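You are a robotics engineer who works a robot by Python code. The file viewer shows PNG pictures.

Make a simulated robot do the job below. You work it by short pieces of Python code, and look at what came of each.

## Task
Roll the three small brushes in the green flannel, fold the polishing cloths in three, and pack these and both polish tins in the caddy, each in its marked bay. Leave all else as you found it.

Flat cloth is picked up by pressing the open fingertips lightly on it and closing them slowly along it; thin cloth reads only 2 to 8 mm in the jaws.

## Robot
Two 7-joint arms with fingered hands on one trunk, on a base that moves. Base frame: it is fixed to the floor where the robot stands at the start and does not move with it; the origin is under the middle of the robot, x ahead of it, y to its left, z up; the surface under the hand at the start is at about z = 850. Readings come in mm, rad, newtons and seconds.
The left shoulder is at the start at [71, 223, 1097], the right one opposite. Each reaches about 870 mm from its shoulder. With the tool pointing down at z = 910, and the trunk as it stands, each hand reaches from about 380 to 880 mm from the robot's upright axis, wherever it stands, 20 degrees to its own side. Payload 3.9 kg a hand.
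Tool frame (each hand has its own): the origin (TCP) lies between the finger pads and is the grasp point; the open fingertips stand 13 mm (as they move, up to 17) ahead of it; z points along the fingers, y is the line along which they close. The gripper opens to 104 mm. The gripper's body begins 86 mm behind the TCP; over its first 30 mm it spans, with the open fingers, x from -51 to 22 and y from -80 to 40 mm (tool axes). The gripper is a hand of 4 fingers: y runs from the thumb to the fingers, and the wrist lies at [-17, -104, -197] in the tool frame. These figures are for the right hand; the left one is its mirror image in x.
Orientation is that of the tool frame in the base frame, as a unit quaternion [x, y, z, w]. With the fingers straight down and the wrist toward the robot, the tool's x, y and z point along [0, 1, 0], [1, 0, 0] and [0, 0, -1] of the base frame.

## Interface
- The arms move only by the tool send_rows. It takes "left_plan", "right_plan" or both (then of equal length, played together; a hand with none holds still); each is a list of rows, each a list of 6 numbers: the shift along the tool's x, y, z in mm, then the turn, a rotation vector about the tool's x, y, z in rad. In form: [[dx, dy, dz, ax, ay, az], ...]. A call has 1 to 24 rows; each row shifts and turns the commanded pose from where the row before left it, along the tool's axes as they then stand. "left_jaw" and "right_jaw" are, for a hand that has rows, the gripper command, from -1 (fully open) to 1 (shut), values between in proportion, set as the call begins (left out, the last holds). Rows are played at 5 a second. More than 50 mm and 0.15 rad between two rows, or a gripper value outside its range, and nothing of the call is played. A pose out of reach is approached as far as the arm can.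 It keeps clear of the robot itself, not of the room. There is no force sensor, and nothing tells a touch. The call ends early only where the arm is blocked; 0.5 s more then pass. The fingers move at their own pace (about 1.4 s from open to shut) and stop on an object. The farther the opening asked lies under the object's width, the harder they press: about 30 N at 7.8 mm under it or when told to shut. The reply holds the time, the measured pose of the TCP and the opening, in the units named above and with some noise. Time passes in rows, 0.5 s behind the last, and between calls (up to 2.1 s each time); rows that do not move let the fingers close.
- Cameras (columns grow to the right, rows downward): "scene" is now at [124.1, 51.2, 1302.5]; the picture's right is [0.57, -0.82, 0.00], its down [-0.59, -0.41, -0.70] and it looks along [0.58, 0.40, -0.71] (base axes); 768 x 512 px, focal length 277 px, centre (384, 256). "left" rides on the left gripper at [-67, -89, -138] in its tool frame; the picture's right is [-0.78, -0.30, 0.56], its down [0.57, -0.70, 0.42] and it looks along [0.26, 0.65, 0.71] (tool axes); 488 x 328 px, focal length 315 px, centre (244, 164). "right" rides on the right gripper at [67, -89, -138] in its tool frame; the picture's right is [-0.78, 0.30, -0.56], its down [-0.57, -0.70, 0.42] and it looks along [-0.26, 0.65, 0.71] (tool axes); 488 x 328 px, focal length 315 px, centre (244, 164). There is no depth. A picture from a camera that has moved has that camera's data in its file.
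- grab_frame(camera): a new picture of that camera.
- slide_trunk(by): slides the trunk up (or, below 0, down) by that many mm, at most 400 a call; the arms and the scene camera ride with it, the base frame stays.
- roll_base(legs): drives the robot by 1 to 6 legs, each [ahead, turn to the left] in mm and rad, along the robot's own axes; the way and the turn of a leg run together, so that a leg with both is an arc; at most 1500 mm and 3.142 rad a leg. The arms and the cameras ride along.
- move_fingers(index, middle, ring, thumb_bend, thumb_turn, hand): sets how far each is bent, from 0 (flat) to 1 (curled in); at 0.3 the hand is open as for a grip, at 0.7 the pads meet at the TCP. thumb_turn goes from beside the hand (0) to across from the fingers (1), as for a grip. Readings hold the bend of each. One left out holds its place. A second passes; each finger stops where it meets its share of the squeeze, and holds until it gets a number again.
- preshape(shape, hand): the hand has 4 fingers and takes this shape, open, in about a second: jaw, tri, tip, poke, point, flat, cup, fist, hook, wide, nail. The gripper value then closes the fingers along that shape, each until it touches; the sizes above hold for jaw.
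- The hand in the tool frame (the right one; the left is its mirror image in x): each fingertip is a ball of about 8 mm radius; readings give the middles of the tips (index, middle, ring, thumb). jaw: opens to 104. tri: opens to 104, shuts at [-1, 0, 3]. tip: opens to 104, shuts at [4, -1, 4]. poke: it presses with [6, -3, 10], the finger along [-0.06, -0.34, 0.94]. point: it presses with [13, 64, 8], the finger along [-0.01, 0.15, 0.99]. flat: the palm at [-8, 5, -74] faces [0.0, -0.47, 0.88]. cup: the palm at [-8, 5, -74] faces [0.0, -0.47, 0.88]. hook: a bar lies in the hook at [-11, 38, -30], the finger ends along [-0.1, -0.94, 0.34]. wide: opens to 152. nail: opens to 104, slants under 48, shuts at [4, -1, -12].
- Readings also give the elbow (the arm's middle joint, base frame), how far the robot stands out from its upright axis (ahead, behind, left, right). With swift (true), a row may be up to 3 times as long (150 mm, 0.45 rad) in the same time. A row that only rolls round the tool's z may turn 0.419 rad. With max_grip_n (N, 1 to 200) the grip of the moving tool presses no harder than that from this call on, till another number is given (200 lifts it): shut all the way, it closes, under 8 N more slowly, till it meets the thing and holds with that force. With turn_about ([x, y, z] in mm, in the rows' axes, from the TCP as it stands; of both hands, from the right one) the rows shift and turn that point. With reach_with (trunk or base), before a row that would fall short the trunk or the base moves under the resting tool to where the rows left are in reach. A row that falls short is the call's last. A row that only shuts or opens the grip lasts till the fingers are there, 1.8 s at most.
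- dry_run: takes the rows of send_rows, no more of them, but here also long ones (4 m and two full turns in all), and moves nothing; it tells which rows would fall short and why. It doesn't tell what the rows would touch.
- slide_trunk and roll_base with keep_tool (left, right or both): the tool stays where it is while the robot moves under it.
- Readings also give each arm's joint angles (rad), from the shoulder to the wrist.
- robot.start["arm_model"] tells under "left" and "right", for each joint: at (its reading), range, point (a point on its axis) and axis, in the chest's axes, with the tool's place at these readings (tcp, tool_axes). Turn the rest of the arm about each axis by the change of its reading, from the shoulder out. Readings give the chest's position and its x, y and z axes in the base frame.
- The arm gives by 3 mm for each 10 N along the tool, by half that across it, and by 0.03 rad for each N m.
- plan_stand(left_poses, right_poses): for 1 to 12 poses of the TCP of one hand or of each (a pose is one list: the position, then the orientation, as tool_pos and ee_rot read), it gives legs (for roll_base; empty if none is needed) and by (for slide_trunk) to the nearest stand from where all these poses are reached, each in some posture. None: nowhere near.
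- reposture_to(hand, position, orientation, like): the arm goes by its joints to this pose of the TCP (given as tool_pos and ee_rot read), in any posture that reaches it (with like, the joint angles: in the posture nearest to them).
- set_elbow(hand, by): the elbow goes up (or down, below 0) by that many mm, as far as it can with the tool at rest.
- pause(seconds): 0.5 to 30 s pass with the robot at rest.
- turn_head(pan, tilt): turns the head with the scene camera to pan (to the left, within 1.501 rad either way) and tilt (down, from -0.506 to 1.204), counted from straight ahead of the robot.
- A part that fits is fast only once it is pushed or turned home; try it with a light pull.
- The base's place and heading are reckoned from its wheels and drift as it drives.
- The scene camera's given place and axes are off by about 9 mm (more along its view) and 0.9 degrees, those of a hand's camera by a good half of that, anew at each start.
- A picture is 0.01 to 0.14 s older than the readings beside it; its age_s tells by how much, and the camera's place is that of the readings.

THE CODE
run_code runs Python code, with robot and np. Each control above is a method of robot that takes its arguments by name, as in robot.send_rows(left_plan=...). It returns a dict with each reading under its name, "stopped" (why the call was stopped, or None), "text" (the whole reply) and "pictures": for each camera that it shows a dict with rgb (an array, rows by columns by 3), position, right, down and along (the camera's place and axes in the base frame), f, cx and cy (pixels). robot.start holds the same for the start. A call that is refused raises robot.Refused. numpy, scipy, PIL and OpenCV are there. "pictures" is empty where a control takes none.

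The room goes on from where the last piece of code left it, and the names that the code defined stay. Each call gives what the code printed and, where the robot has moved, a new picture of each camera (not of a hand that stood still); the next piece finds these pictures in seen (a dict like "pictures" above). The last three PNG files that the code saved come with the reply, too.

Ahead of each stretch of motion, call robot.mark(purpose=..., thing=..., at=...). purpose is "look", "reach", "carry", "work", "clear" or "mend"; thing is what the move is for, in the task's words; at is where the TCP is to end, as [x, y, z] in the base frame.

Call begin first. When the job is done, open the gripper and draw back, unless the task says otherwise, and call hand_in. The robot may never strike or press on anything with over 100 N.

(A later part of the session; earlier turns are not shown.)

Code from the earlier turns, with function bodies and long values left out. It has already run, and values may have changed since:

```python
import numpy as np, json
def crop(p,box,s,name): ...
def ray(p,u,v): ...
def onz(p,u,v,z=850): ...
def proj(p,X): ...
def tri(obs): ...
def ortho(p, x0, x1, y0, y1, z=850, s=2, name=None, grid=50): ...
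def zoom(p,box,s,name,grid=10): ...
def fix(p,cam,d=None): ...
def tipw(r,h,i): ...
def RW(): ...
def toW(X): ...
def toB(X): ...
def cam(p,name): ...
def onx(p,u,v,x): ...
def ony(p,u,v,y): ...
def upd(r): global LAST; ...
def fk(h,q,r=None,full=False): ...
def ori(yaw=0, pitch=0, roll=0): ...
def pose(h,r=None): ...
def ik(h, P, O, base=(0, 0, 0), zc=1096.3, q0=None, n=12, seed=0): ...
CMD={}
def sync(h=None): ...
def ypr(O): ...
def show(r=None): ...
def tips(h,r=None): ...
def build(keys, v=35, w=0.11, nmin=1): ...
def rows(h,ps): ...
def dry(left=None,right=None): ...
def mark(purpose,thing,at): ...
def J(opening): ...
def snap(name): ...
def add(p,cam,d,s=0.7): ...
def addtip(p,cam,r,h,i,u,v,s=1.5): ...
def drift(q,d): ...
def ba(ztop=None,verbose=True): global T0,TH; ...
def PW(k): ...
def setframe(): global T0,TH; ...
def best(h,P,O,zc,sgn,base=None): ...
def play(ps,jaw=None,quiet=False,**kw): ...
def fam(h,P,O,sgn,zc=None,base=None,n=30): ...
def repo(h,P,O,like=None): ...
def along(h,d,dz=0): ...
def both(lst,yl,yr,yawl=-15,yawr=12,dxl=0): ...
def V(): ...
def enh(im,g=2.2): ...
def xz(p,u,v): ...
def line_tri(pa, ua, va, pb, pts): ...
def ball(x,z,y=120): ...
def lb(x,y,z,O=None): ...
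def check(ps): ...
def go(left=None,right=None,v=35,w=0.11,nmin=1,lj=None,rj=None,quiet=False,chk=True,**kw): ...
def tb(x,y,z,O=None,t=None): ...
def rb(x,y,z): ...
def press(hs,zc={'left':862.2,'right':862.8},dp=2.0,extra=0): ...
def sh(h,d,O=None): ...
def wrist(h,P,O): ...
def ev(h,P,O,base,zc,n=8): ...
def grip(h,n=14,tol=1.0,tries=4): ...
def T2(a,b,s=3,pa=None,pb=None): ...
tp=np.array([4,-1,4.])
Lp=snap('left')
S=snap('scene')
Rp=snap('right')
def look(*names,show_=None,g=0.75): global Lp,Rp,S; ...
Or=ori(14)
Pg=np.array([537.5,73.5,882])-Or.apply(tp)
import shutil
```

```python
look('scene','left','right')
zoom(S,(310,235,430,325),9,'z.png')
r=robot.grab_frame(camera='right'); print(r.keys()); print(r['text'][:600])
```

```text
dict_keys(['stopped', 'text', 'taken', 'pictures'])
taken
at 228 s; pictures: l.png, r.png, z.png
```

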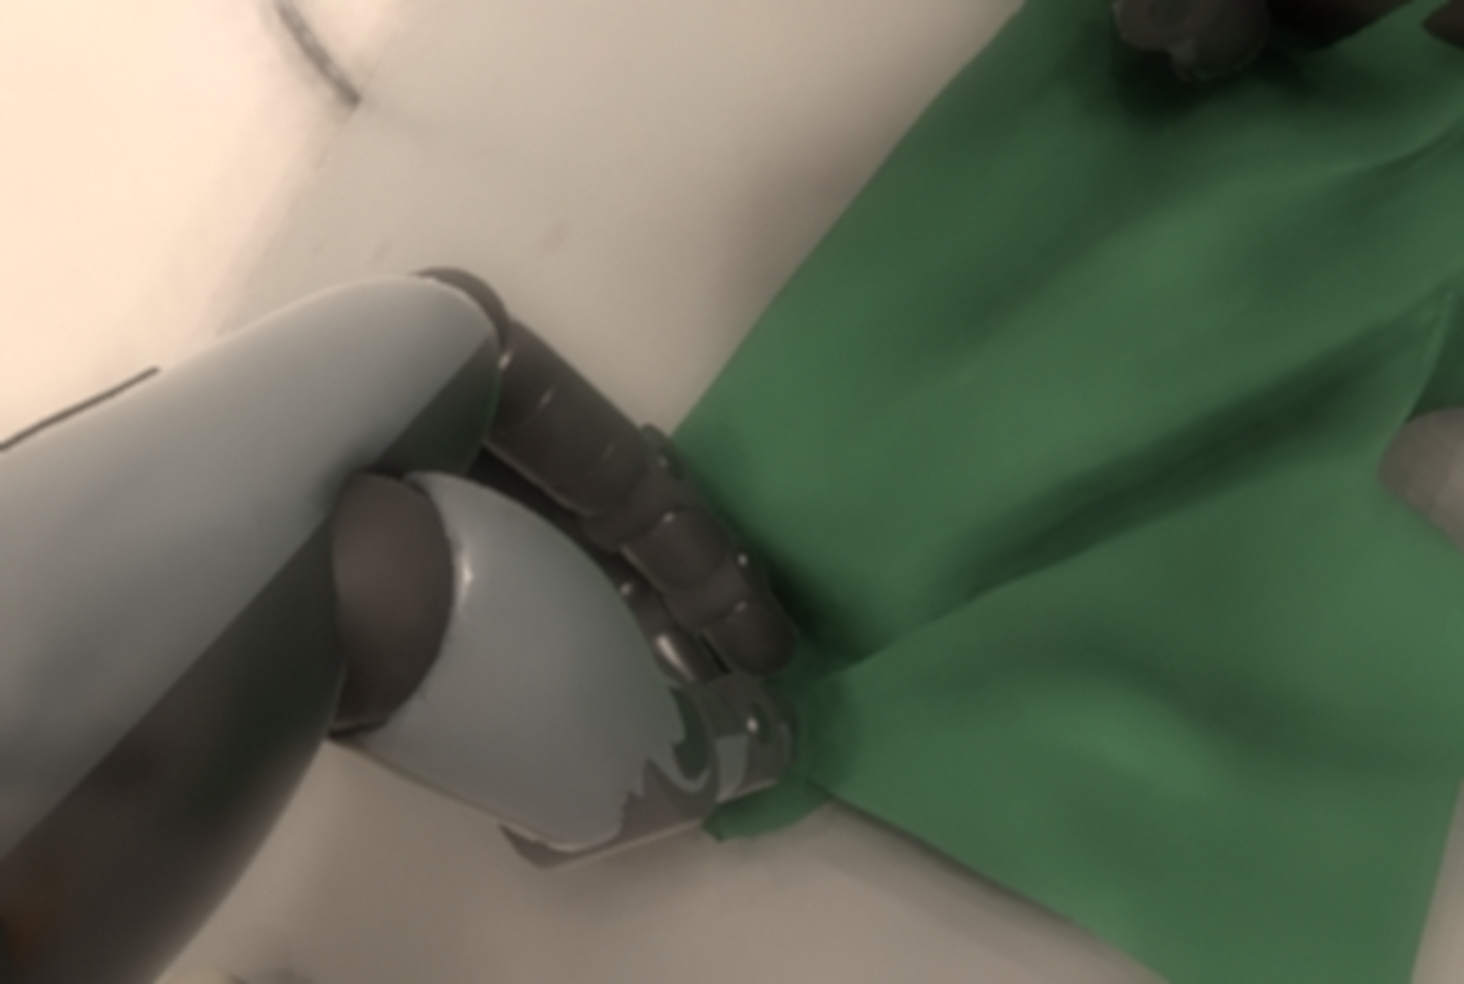

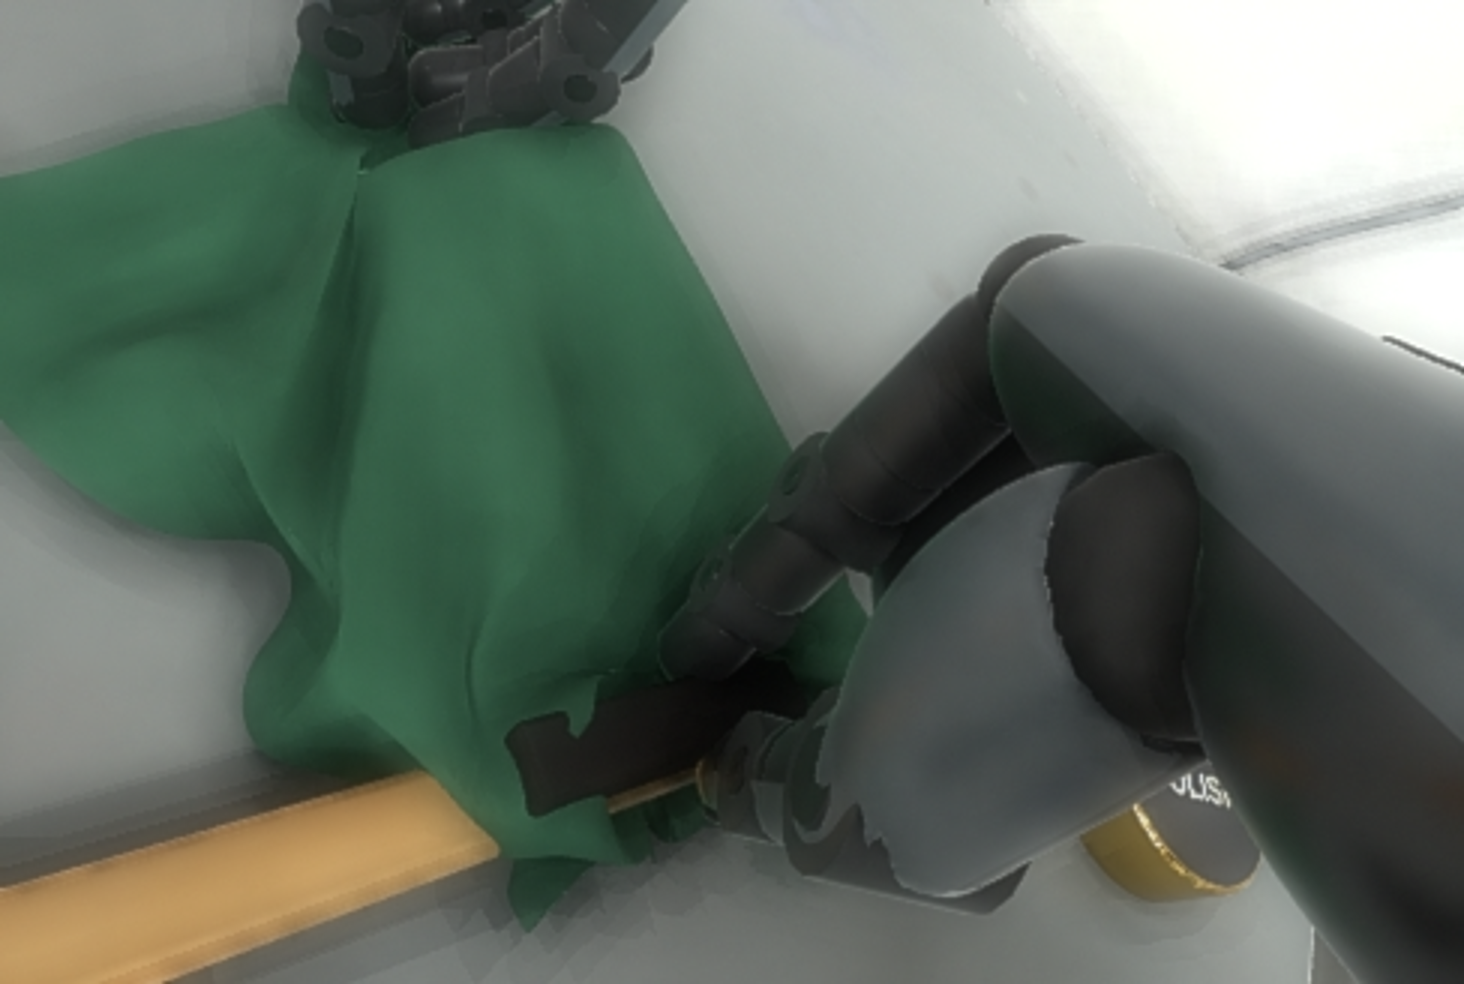

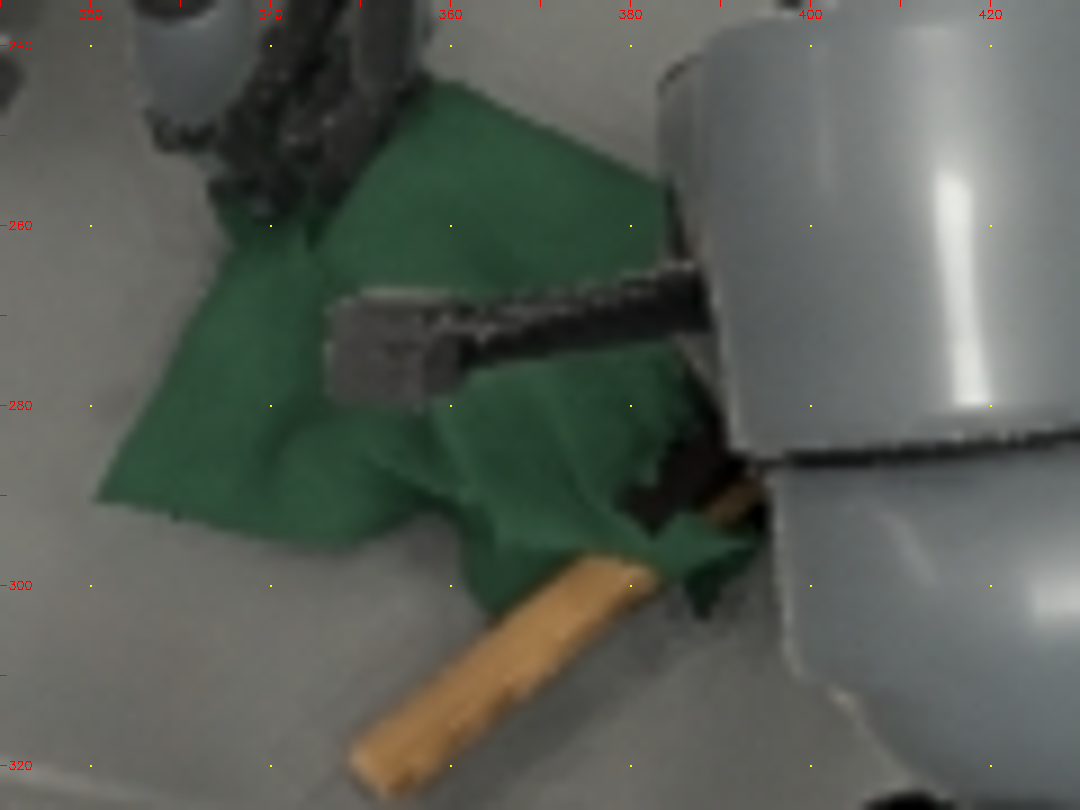

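```python
go(right=[((556,35,905),ori(5)),((566,0,920),ori(-5))],v=12,max_grip_n=22)
print(tips('right').round(1))
look('scene','left','right')
zoom(S,(310,215,450,325),8,'z.png')
```

```text
left [607.3 204.  863.5] ypr [-44.8   0.4  -0.1] err [ 0.3 -1.   3.5] open 2.4 jaw bend [0.7, 0.7, 0.71, 0.68, 1.0] 
    q [ 0.53  0.85 -0.61  1.88  1.1  -1.09 -0.13] elb [ 225.  434. 1022.]
right [ 5.656e+02 -7.000e-01  9.202e+02] ypr [-4.9  0.   0.3] err [-0.4 -0.7  0.2] open 0.0 tip bend [0.78, 1.0, 1.0, 0.79, 1.0] 
    q [ 1.16  0.95 -1.4   2.24  0.64 -1.54  1.81] elb [ 416. -354. 1142.]
t 232.2 base [49. -9.] 0.127 chest z 1177.8
[[547.8   6.2 926.2]
 [563.7 -11.9 977.8]
 [559.  -30.7 983.7]
 [572.   -8.4 924.3]]
at 234 s; pictures: scene, right, l.png, r.png, z.png
```

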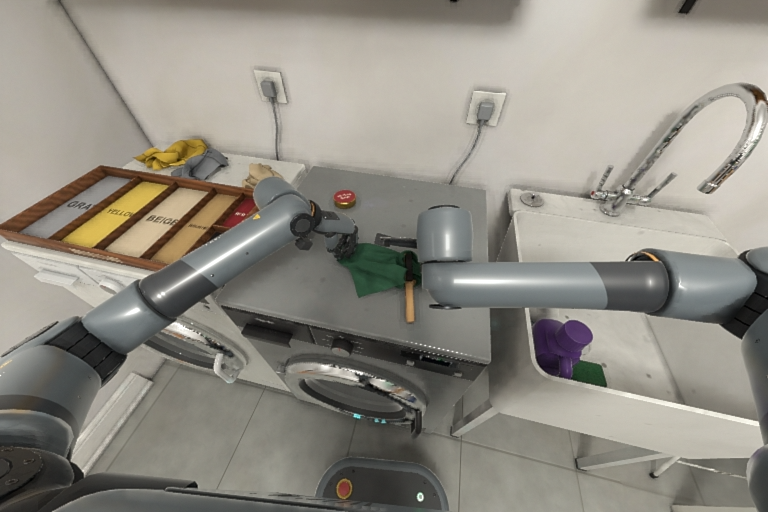

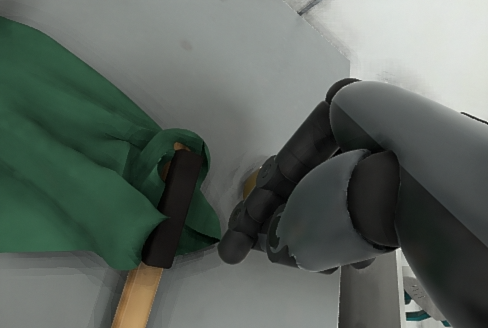

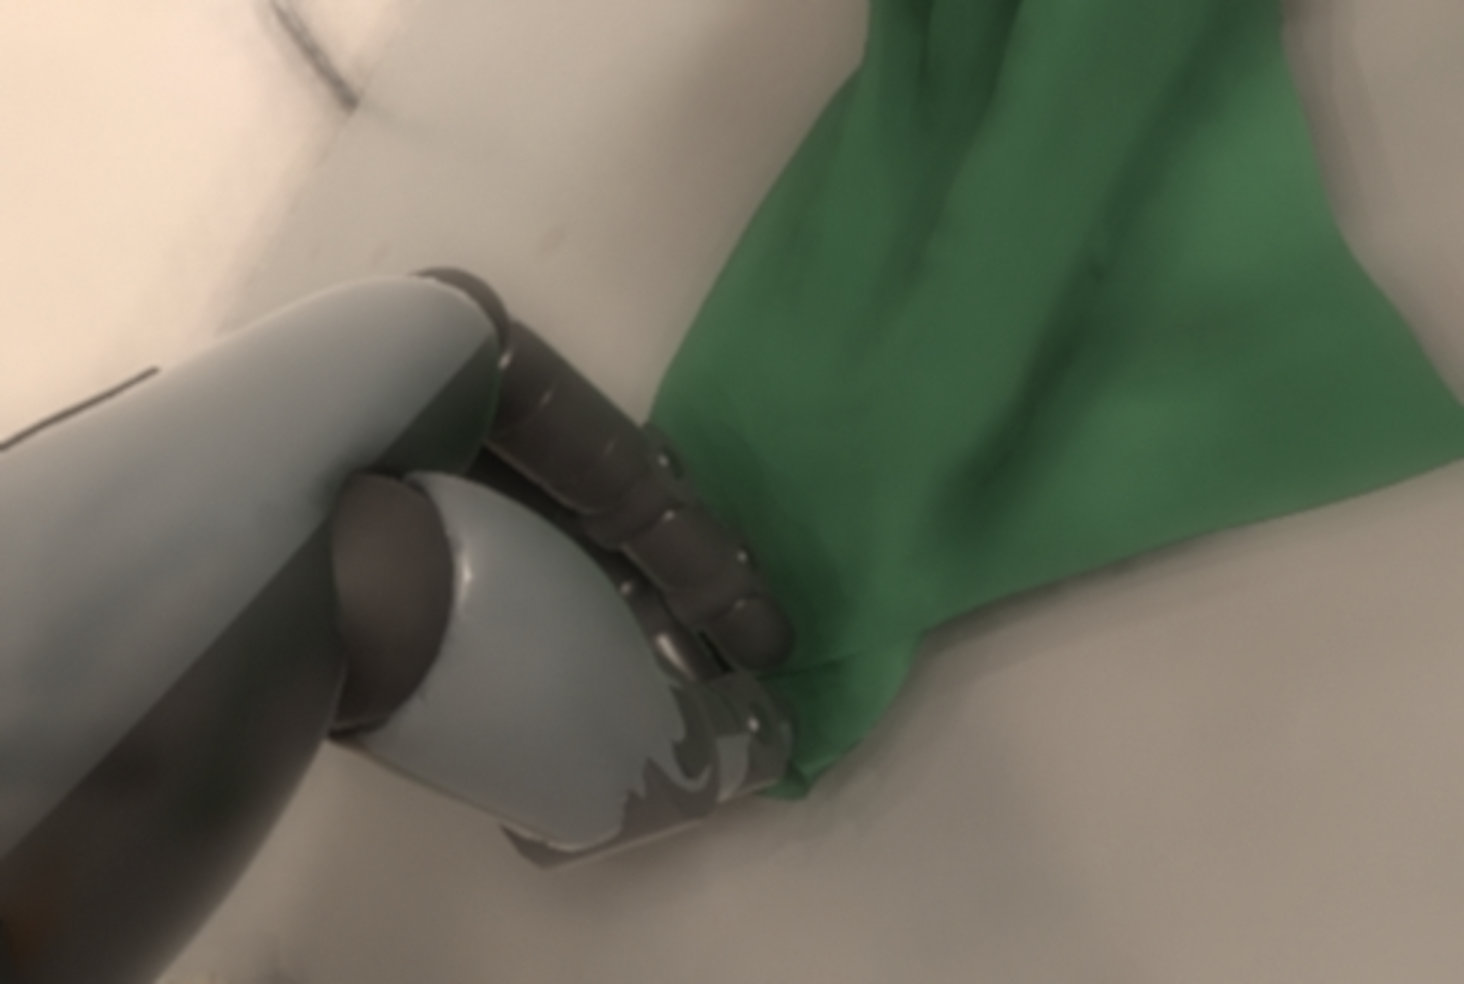

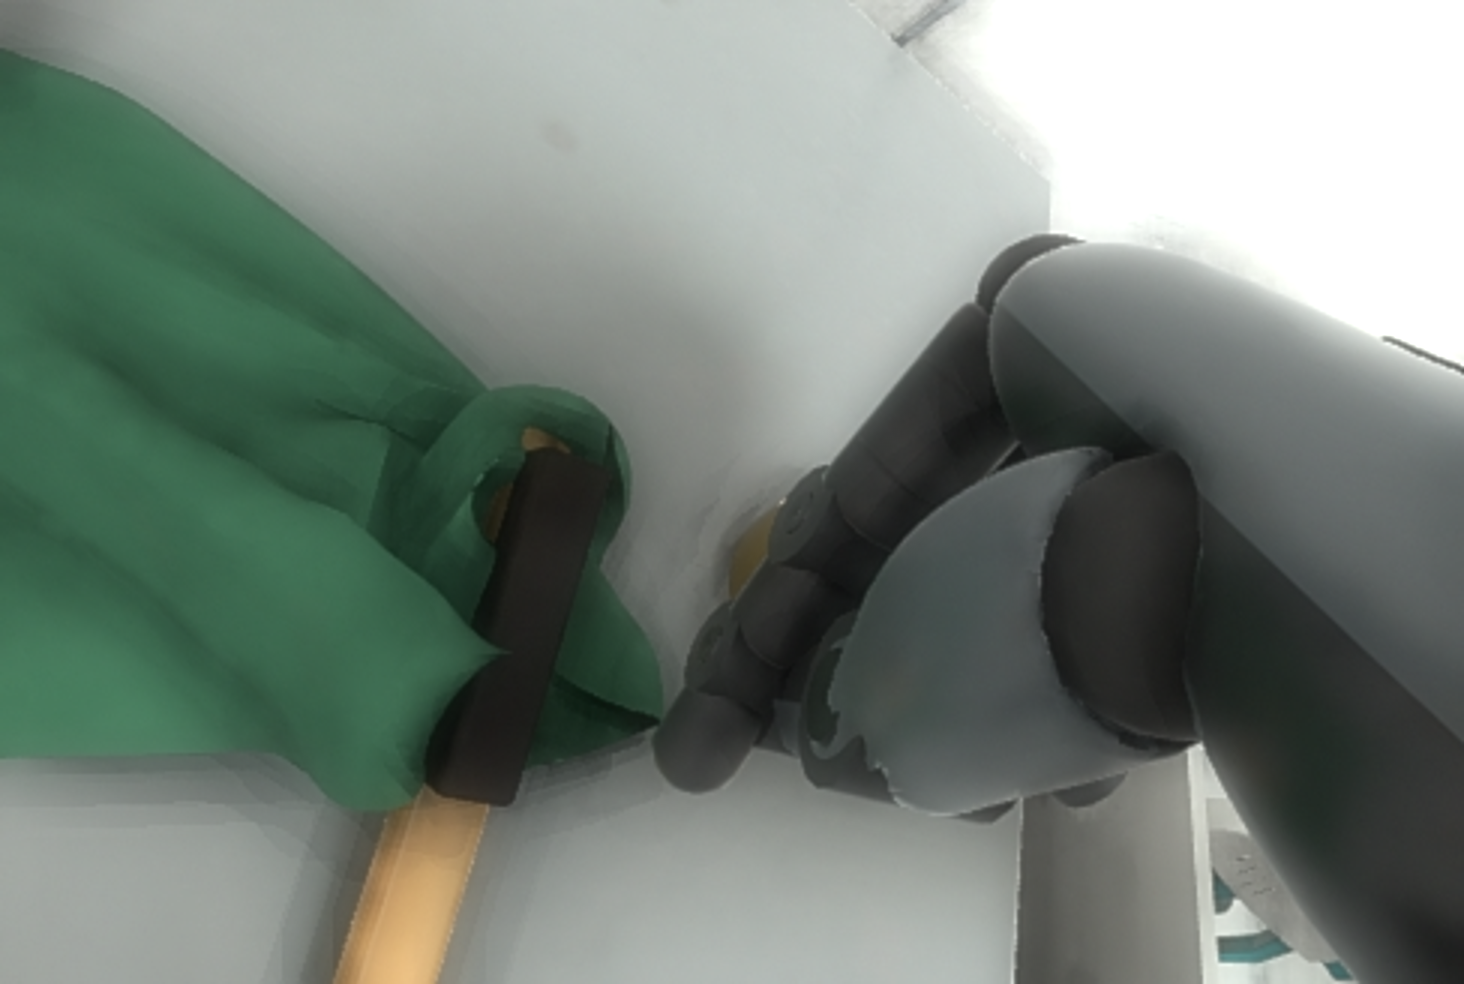

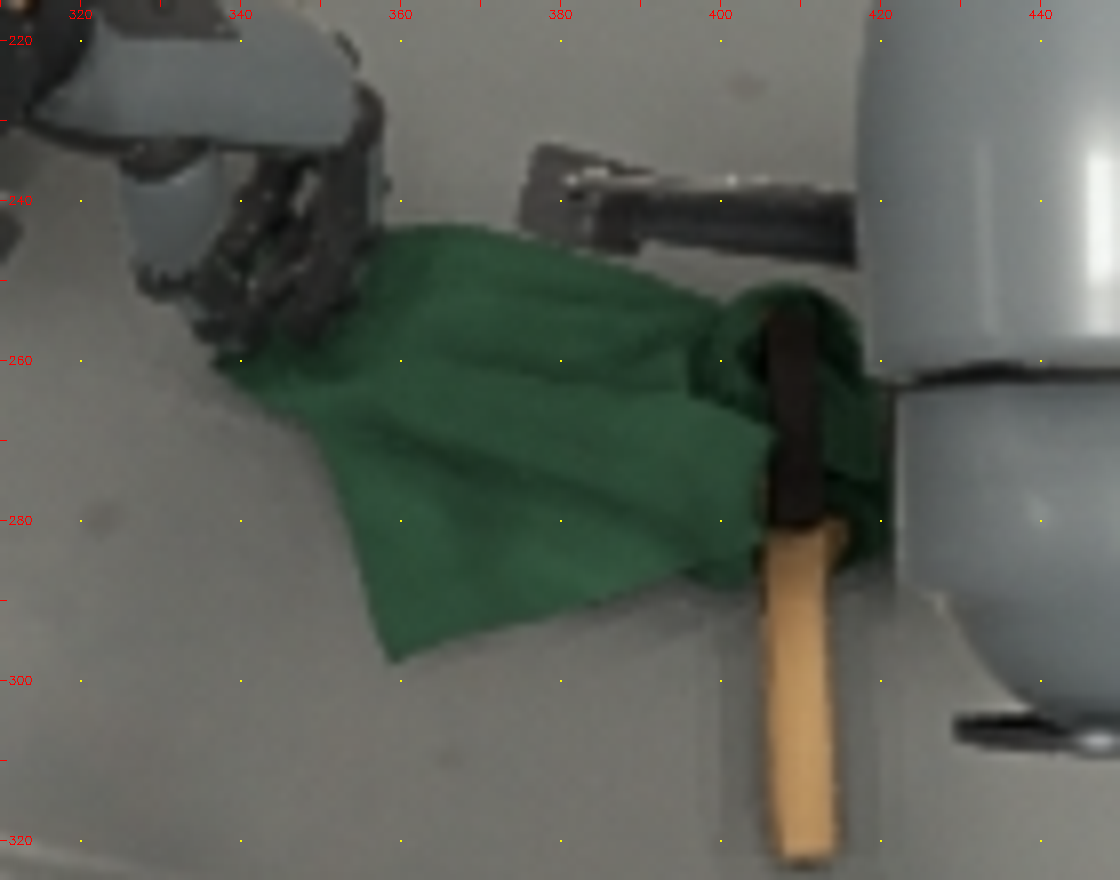

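```python
look('scene','right')
zoom(S,(380,240,440,330),10,'z.png',grid=5)
print(tri([(S,406,281),(Rp,428/3,790/3)]),tri([(S,412.5,281),(Rp,513/3,803/3)]),tri([(S,412,253.5),(Rp,607/3,467/3)]),tri([(S,406.5,269.5),(Rp,512/3,652/3)]))
for z in (858,866,874,882): print(z,onz(S,410.3,322.5,z).round(),onz(Rp,385/3,984/3,z).round(),onz(Rp,445/3,820/3,z).round(), onz(S,409.5,284,z).round())
```

```text
(array([534.20215472,  39.53160912, 899.03881271]), [array([ 0., -0.]), array([-0.1,  0. ])]) (array([537.64702137,  25.62960514, 898.96433549]), [array([ 0.2, -0.1]), array([-0.9,  0.3])]) (array([594.88347863,  37.71918556, 920.16044496]), [array([-0.2,  0.4]), array([ 1.4, -1.2])]) (array([552.16617514,  41.4877179 , 917.59080734]), [array([ 0.6, -0.5]), array([-3.3,  1.2])])
858 [461.  16. 858.] [512.  23. 858.] [542.  25. 858.] [558.  32. 858.]
866 [457.  16. 866.] [511.  25. 866.] [540.  27. 866.] [552.  32. 866.]
874 [453.  16. 874.] [510.  27. 874.] [538.  29. 874.] [546.  32. 874.]
882 [449.  16. 882.] [509.  29. 882.] [536.  31. 882.] [540.  31. 882.]
at 236 s; pictures: r.png, z.png
```

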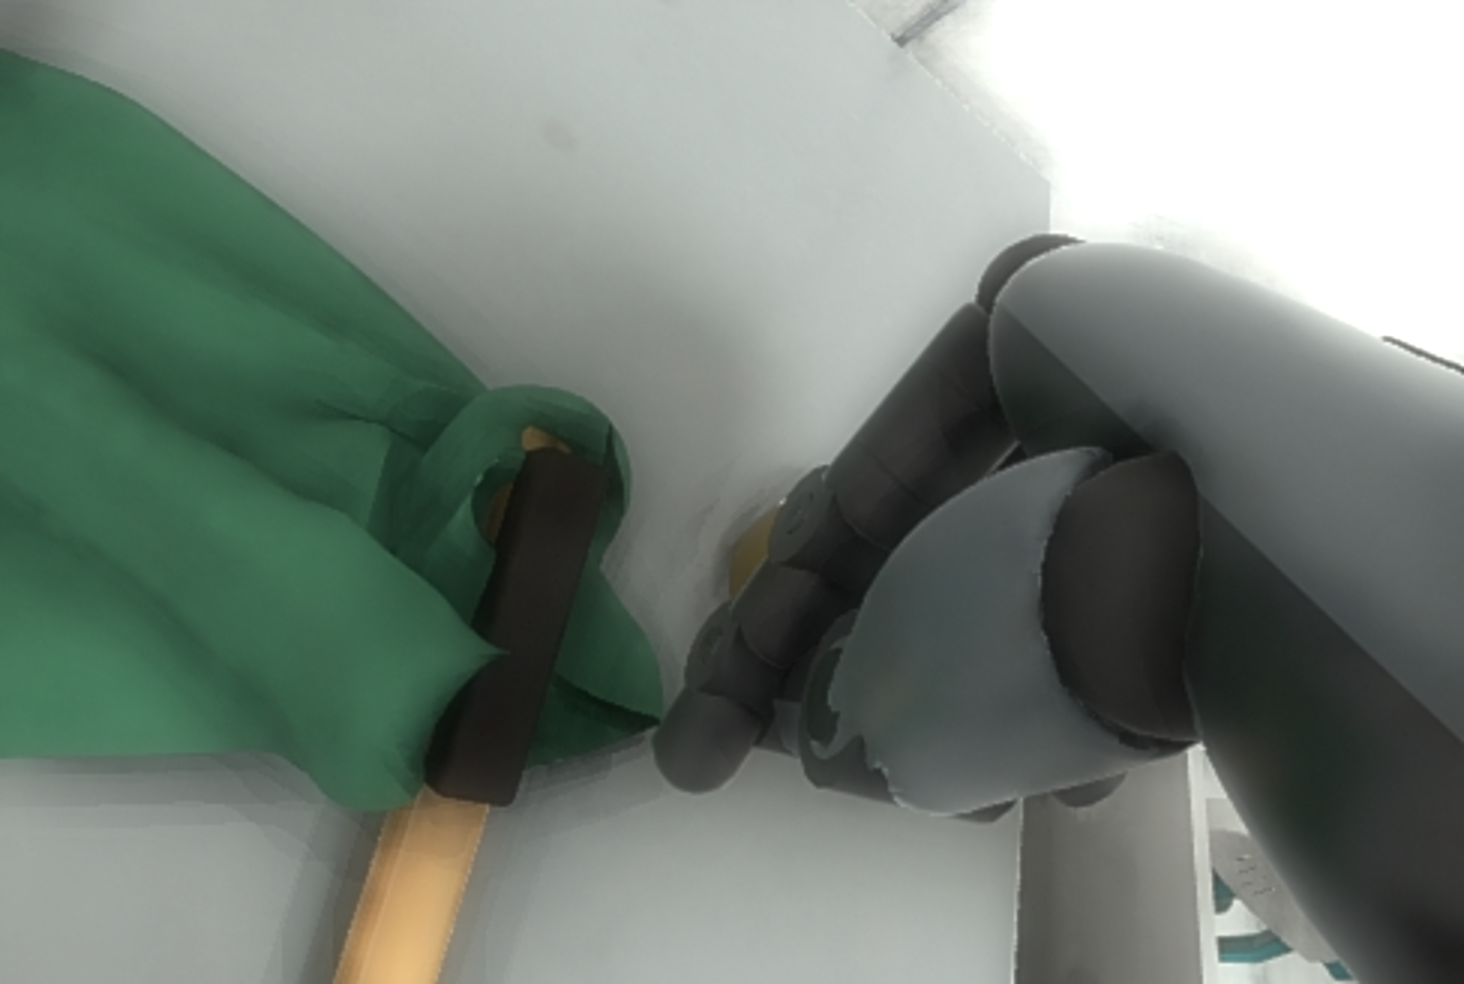

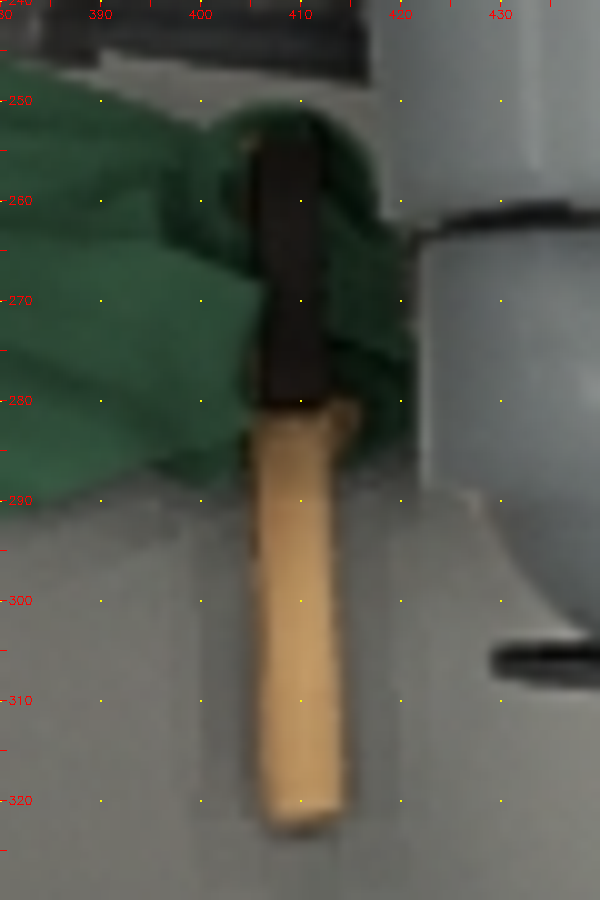

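```python
Oh=ori(101,0,-19)
hp=np.array([499,23.5,869.]); Ph=hp-Oh.apply([0,0,3.5]); print(Ph)
zt=Oh.apply([0,0,-1])
dry(right=[((540,-25,945),ori(35)),(Ph+zt*45,Oh),(Ph,Oh),(Ph+[-60,-30,30],Oh),(Ph+[-80,-30,40],ori(101,0,0))])
for P,O in [(Ph,Oh),(Ph+[-60,-30,30],Oh),(Ph+[-60,-30,30],ori(101,0,0)),(Ph+[-20,-80,30],ori(140,0,0))]:
    s=fam('right',P,O,-1)
    for m,q,e in sorted(s,key=lambda a:-a[0])[:2]: print(round(m,2),q.round(2),e.round())
```

```text
[497.88144707  23.28257534 872.30931501]
every row is in reach
0.28 [ 1.78  1.07 -2.29  2.16 -0.02 -0.08  1.03] [ 408. -351. 1282.]
0.27 [ 1.79  1.06 -2.3   2.12 -0.2  -0.04  1.22] [ 409. -348. 1284.]
0.09 [ 1.96  1.21 -2.48  2.38 -0.29 -0.11  1.25] [ 373. -378. 1319.]
0.16 [ 0.28  0.59 -0.48  2.35  1.17 -1.6  -0.52] [ 271. -352.  949.]
0.13 [ 0.56  1.03 -0.75  2.38  1.41 -1.17 -0.41] [ 324. -423. 1058.]
0.4 [ 0.69  0.91 -0.68  2.04  1.81 -1.61 -1.2 ] [ 358. -391. 1060.]
0.33 [ 0.63  0.85 -0.6   2.04  1.76 -1.68 -1.19] [ 351. -382. 1039.]
at 236 s; pictures: scene
```

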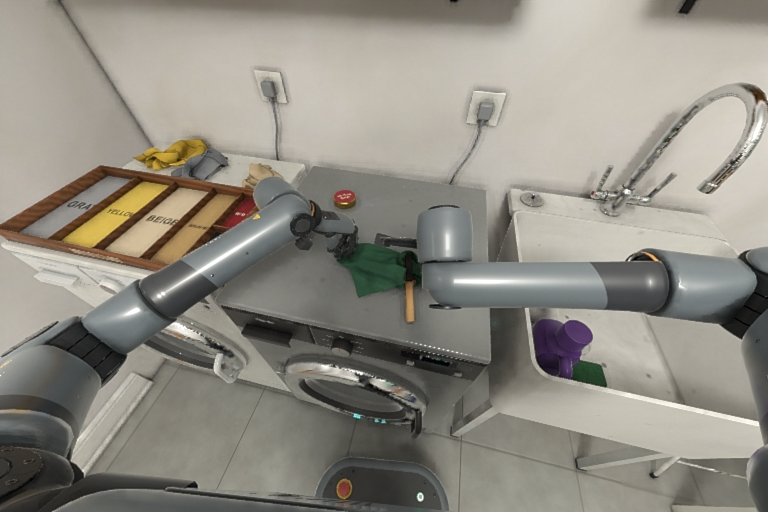

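```python
mark('mend','small brush (welt)',Ph)
go(right=[((545,-25,945),ori(30)),(Ph+zt*60+[0,-5,0],Oh)],v=30,w=0.13,rj=J(40),quiet=True)
upd(robot.preshape(shape='jaw',hand='right'))
go(right=[(Ph+zt*25,Oh)],v=10,rj=J(42))
print(tips('right').round(1))
look('scene','right')
zoom(S,(310,215,450,335),8,'z.png')
```

```text
left [607.2 204.5 863.5] ypr [-44.8   0.4  -0.1] err [ 0.2 -0.5  3.5] open 2.4 jaw bend [0.7, 0.7, 0.71, 0.68, 1.0] 
    q [ 0.53  0.85 -0.61  1.87  1.09 -1.09 -0.13] elb [ 225.  437. 1024.]
right [490.   21.1 895.2] ypr [101.3   0.  -19.2] err [ 0.1 -0.6 -0.7] open 43.4 jaw bend [0.56, 0.55, 0.53, 0.52, 1.0] 
    q [ 1.24  1.25 -1.59  2.39  0.99 -0.53 -0.12] elb [ 376. -411. 1196.]
t 241.7 base [49. -9.] 0.127 chest z 1178.7
[[478.2  46.1 888.4]
 [496.8  50.1 895.4]
 [514.3  54.8 904.1]
 [497.4 -10.4 892.1]]
at 242 s; pictures: scene, right, r.png, z.png
```

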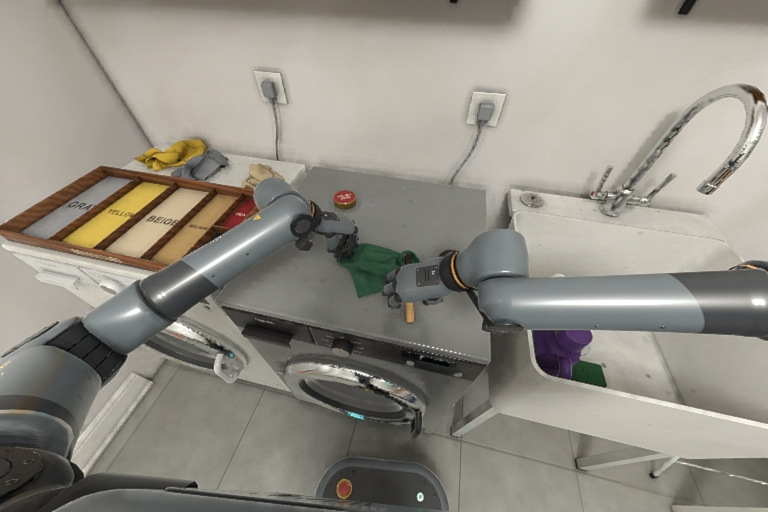

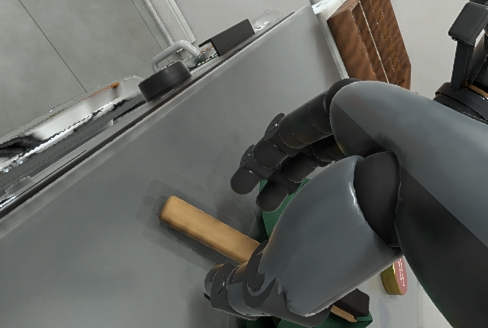

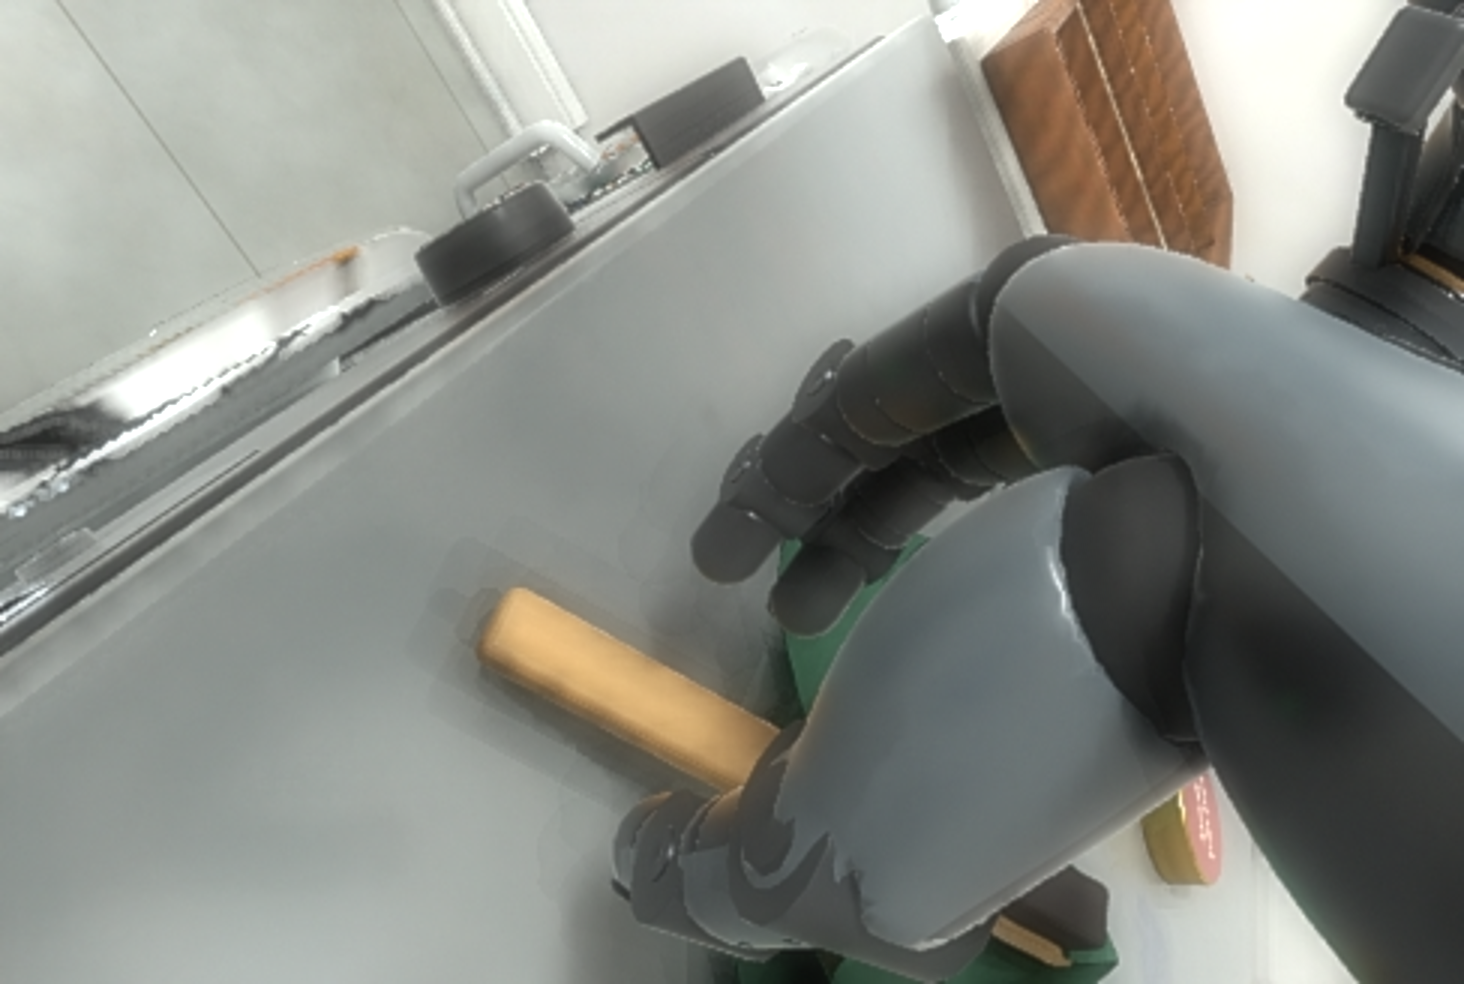

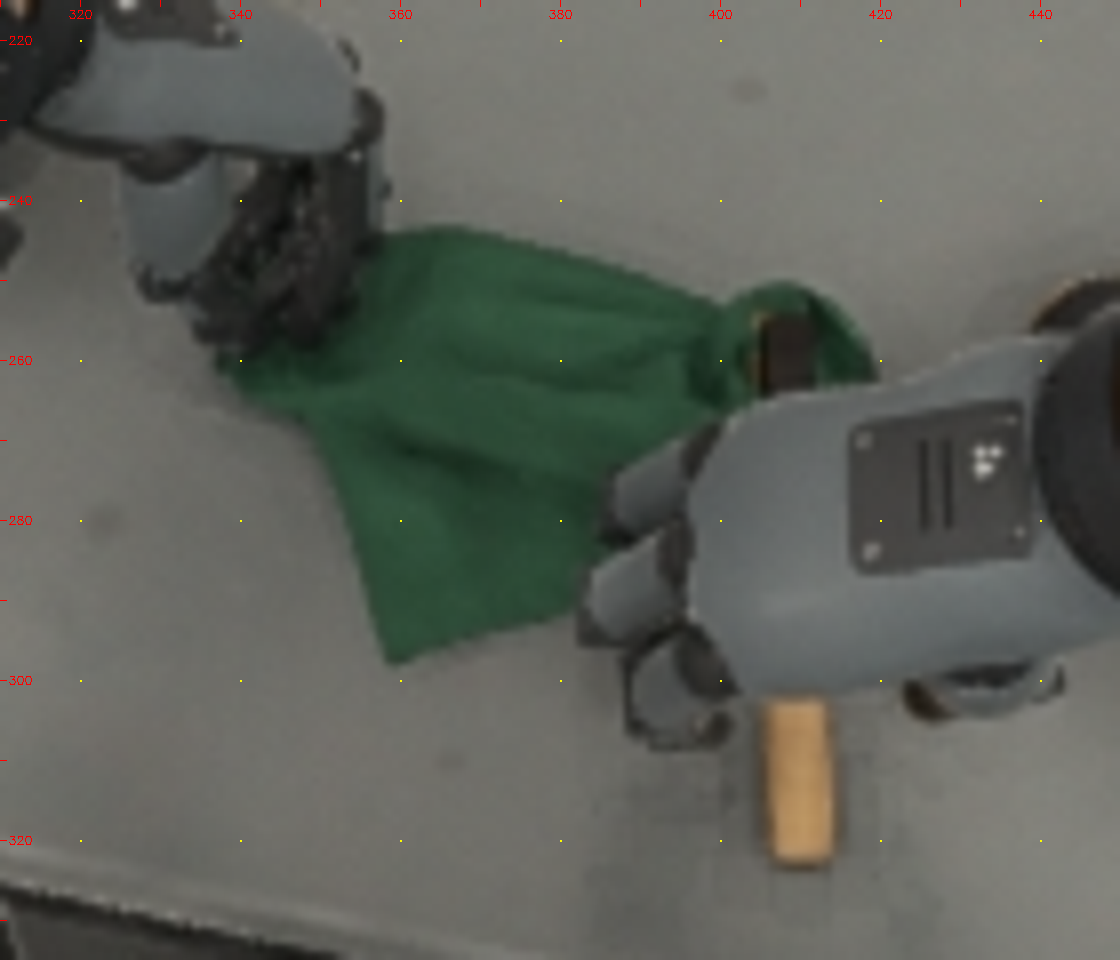

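```python
print(tri([(S,410.3,322.8),(Rp,495/3,617/3)]), tri([(S,411.5,254),(Rp,1108/3,895/3)]))
for P in [(461,16,858),(499,23.5,872),(520,27.5,880)]: print(P,np.round(proj(Rp,np.array(P,float)))*3,np.round(proj(S,np.array(P,float)),1))
go(right=[(Ph+[0,0.5,-1],Oh)],v=10,quiet=True)
grip('right',25)
print(tips('right').round(1))
look('right')
```

```text
(array([461.29876692,  15.79318752, 857.56798571]), [array([-0. ,  0.2]), array([0.6, 0.4])]) (array([578.25402699,  40.68289426, 933.35491994]), [array([-1.7,  1.7]), array([5.8, 7.7])])
(461, 16, 858) [498. 615.] [410.2 323. ]
(499, 23.5, 872) [672. 726.] [409.9 303.3]
(520, 27.5, 880) [762. 780.] [409.8 292.8]
open 8.2 [0.71, 0.71, 0.7, 0.76, 1.0] 244.7
open 0.0 [0.7, 0.71, 0.71, 0.7, 1.0] 245.4
[[492.5  27.4 865.3]
 [509.3  30.8 870.2]
 [526.2  32.2 881.9]
 [500.2  18.6 869.3]]
at 246 s; pictures: scene, right, r.png
```

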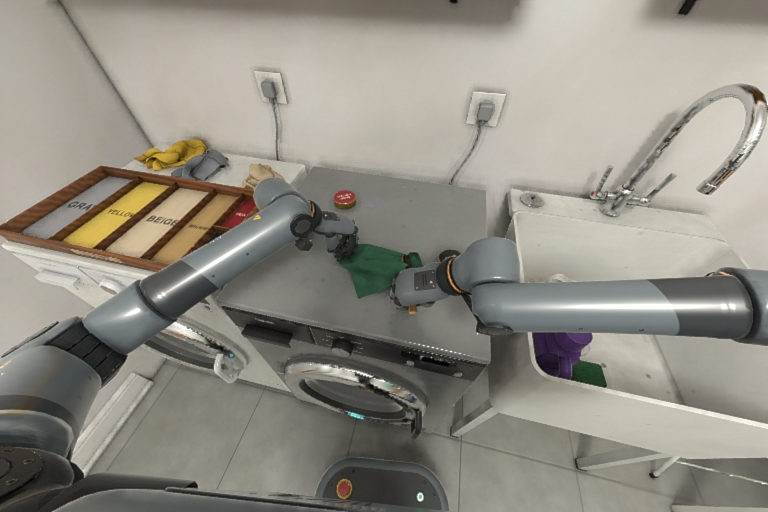

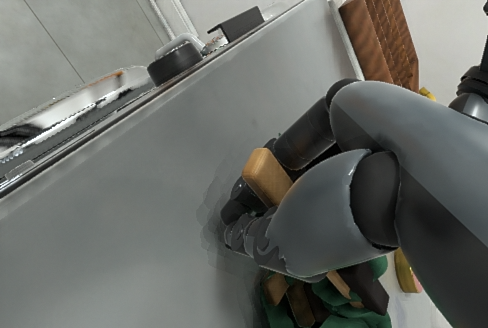

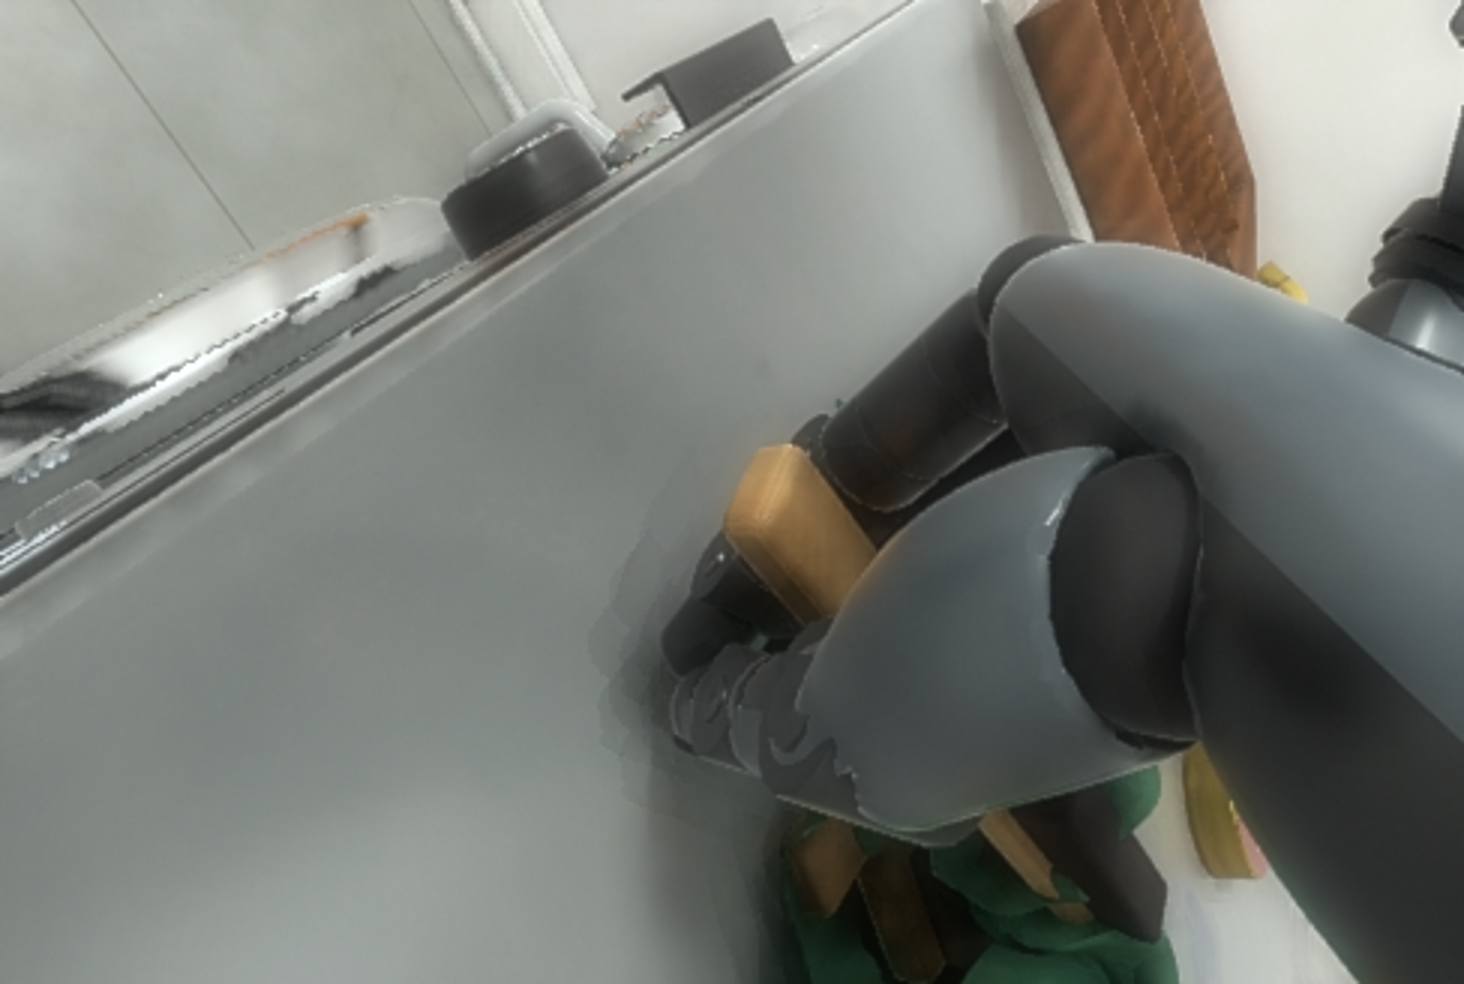

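```python
go(right=[(Ph+[0,1.5,3.5],Oh)],v=2,rj=J(30))
print(tips('right').round(1))
look('scene','right')
zoom(S,(310,215,450,335),8,'z.png')
```

```text
left [607.3 204.4 863.5] ypr [-44.8   0.4  -0.1] err [ 0.3 -0.6  3.5] open 2.4 jaw bend [0.7, 0.7, 0.71, 0.68, 1.0] 
    q [ 0.53  0.85 -0.61  1.87  1.09 -1.09 -0.13] elb [ 225.  437. 1024.]
right [499.9  25.5 876.3] ypr [101.3   0.  -19.2] err [2.  0.7 0.5] open 27.5 jaw bend [0.59, 0.59, 0.58, 0.6, 1.0] 
    q [ 1.2   1.2  -1.6   2.33  0.95 -0.52 -0.12] elb [ 381. -407. 1180.]
t 249.8 base [49. -9.] 0.127 chest z 1178.7
[[488.2  46.3 868.8]
 [506.   49.9 876. ]
 [525.3  54.7 886.4]
 [505.5   1.7 874. ]]
at 250 s; pictures: scene, right, r.png, z.png
```

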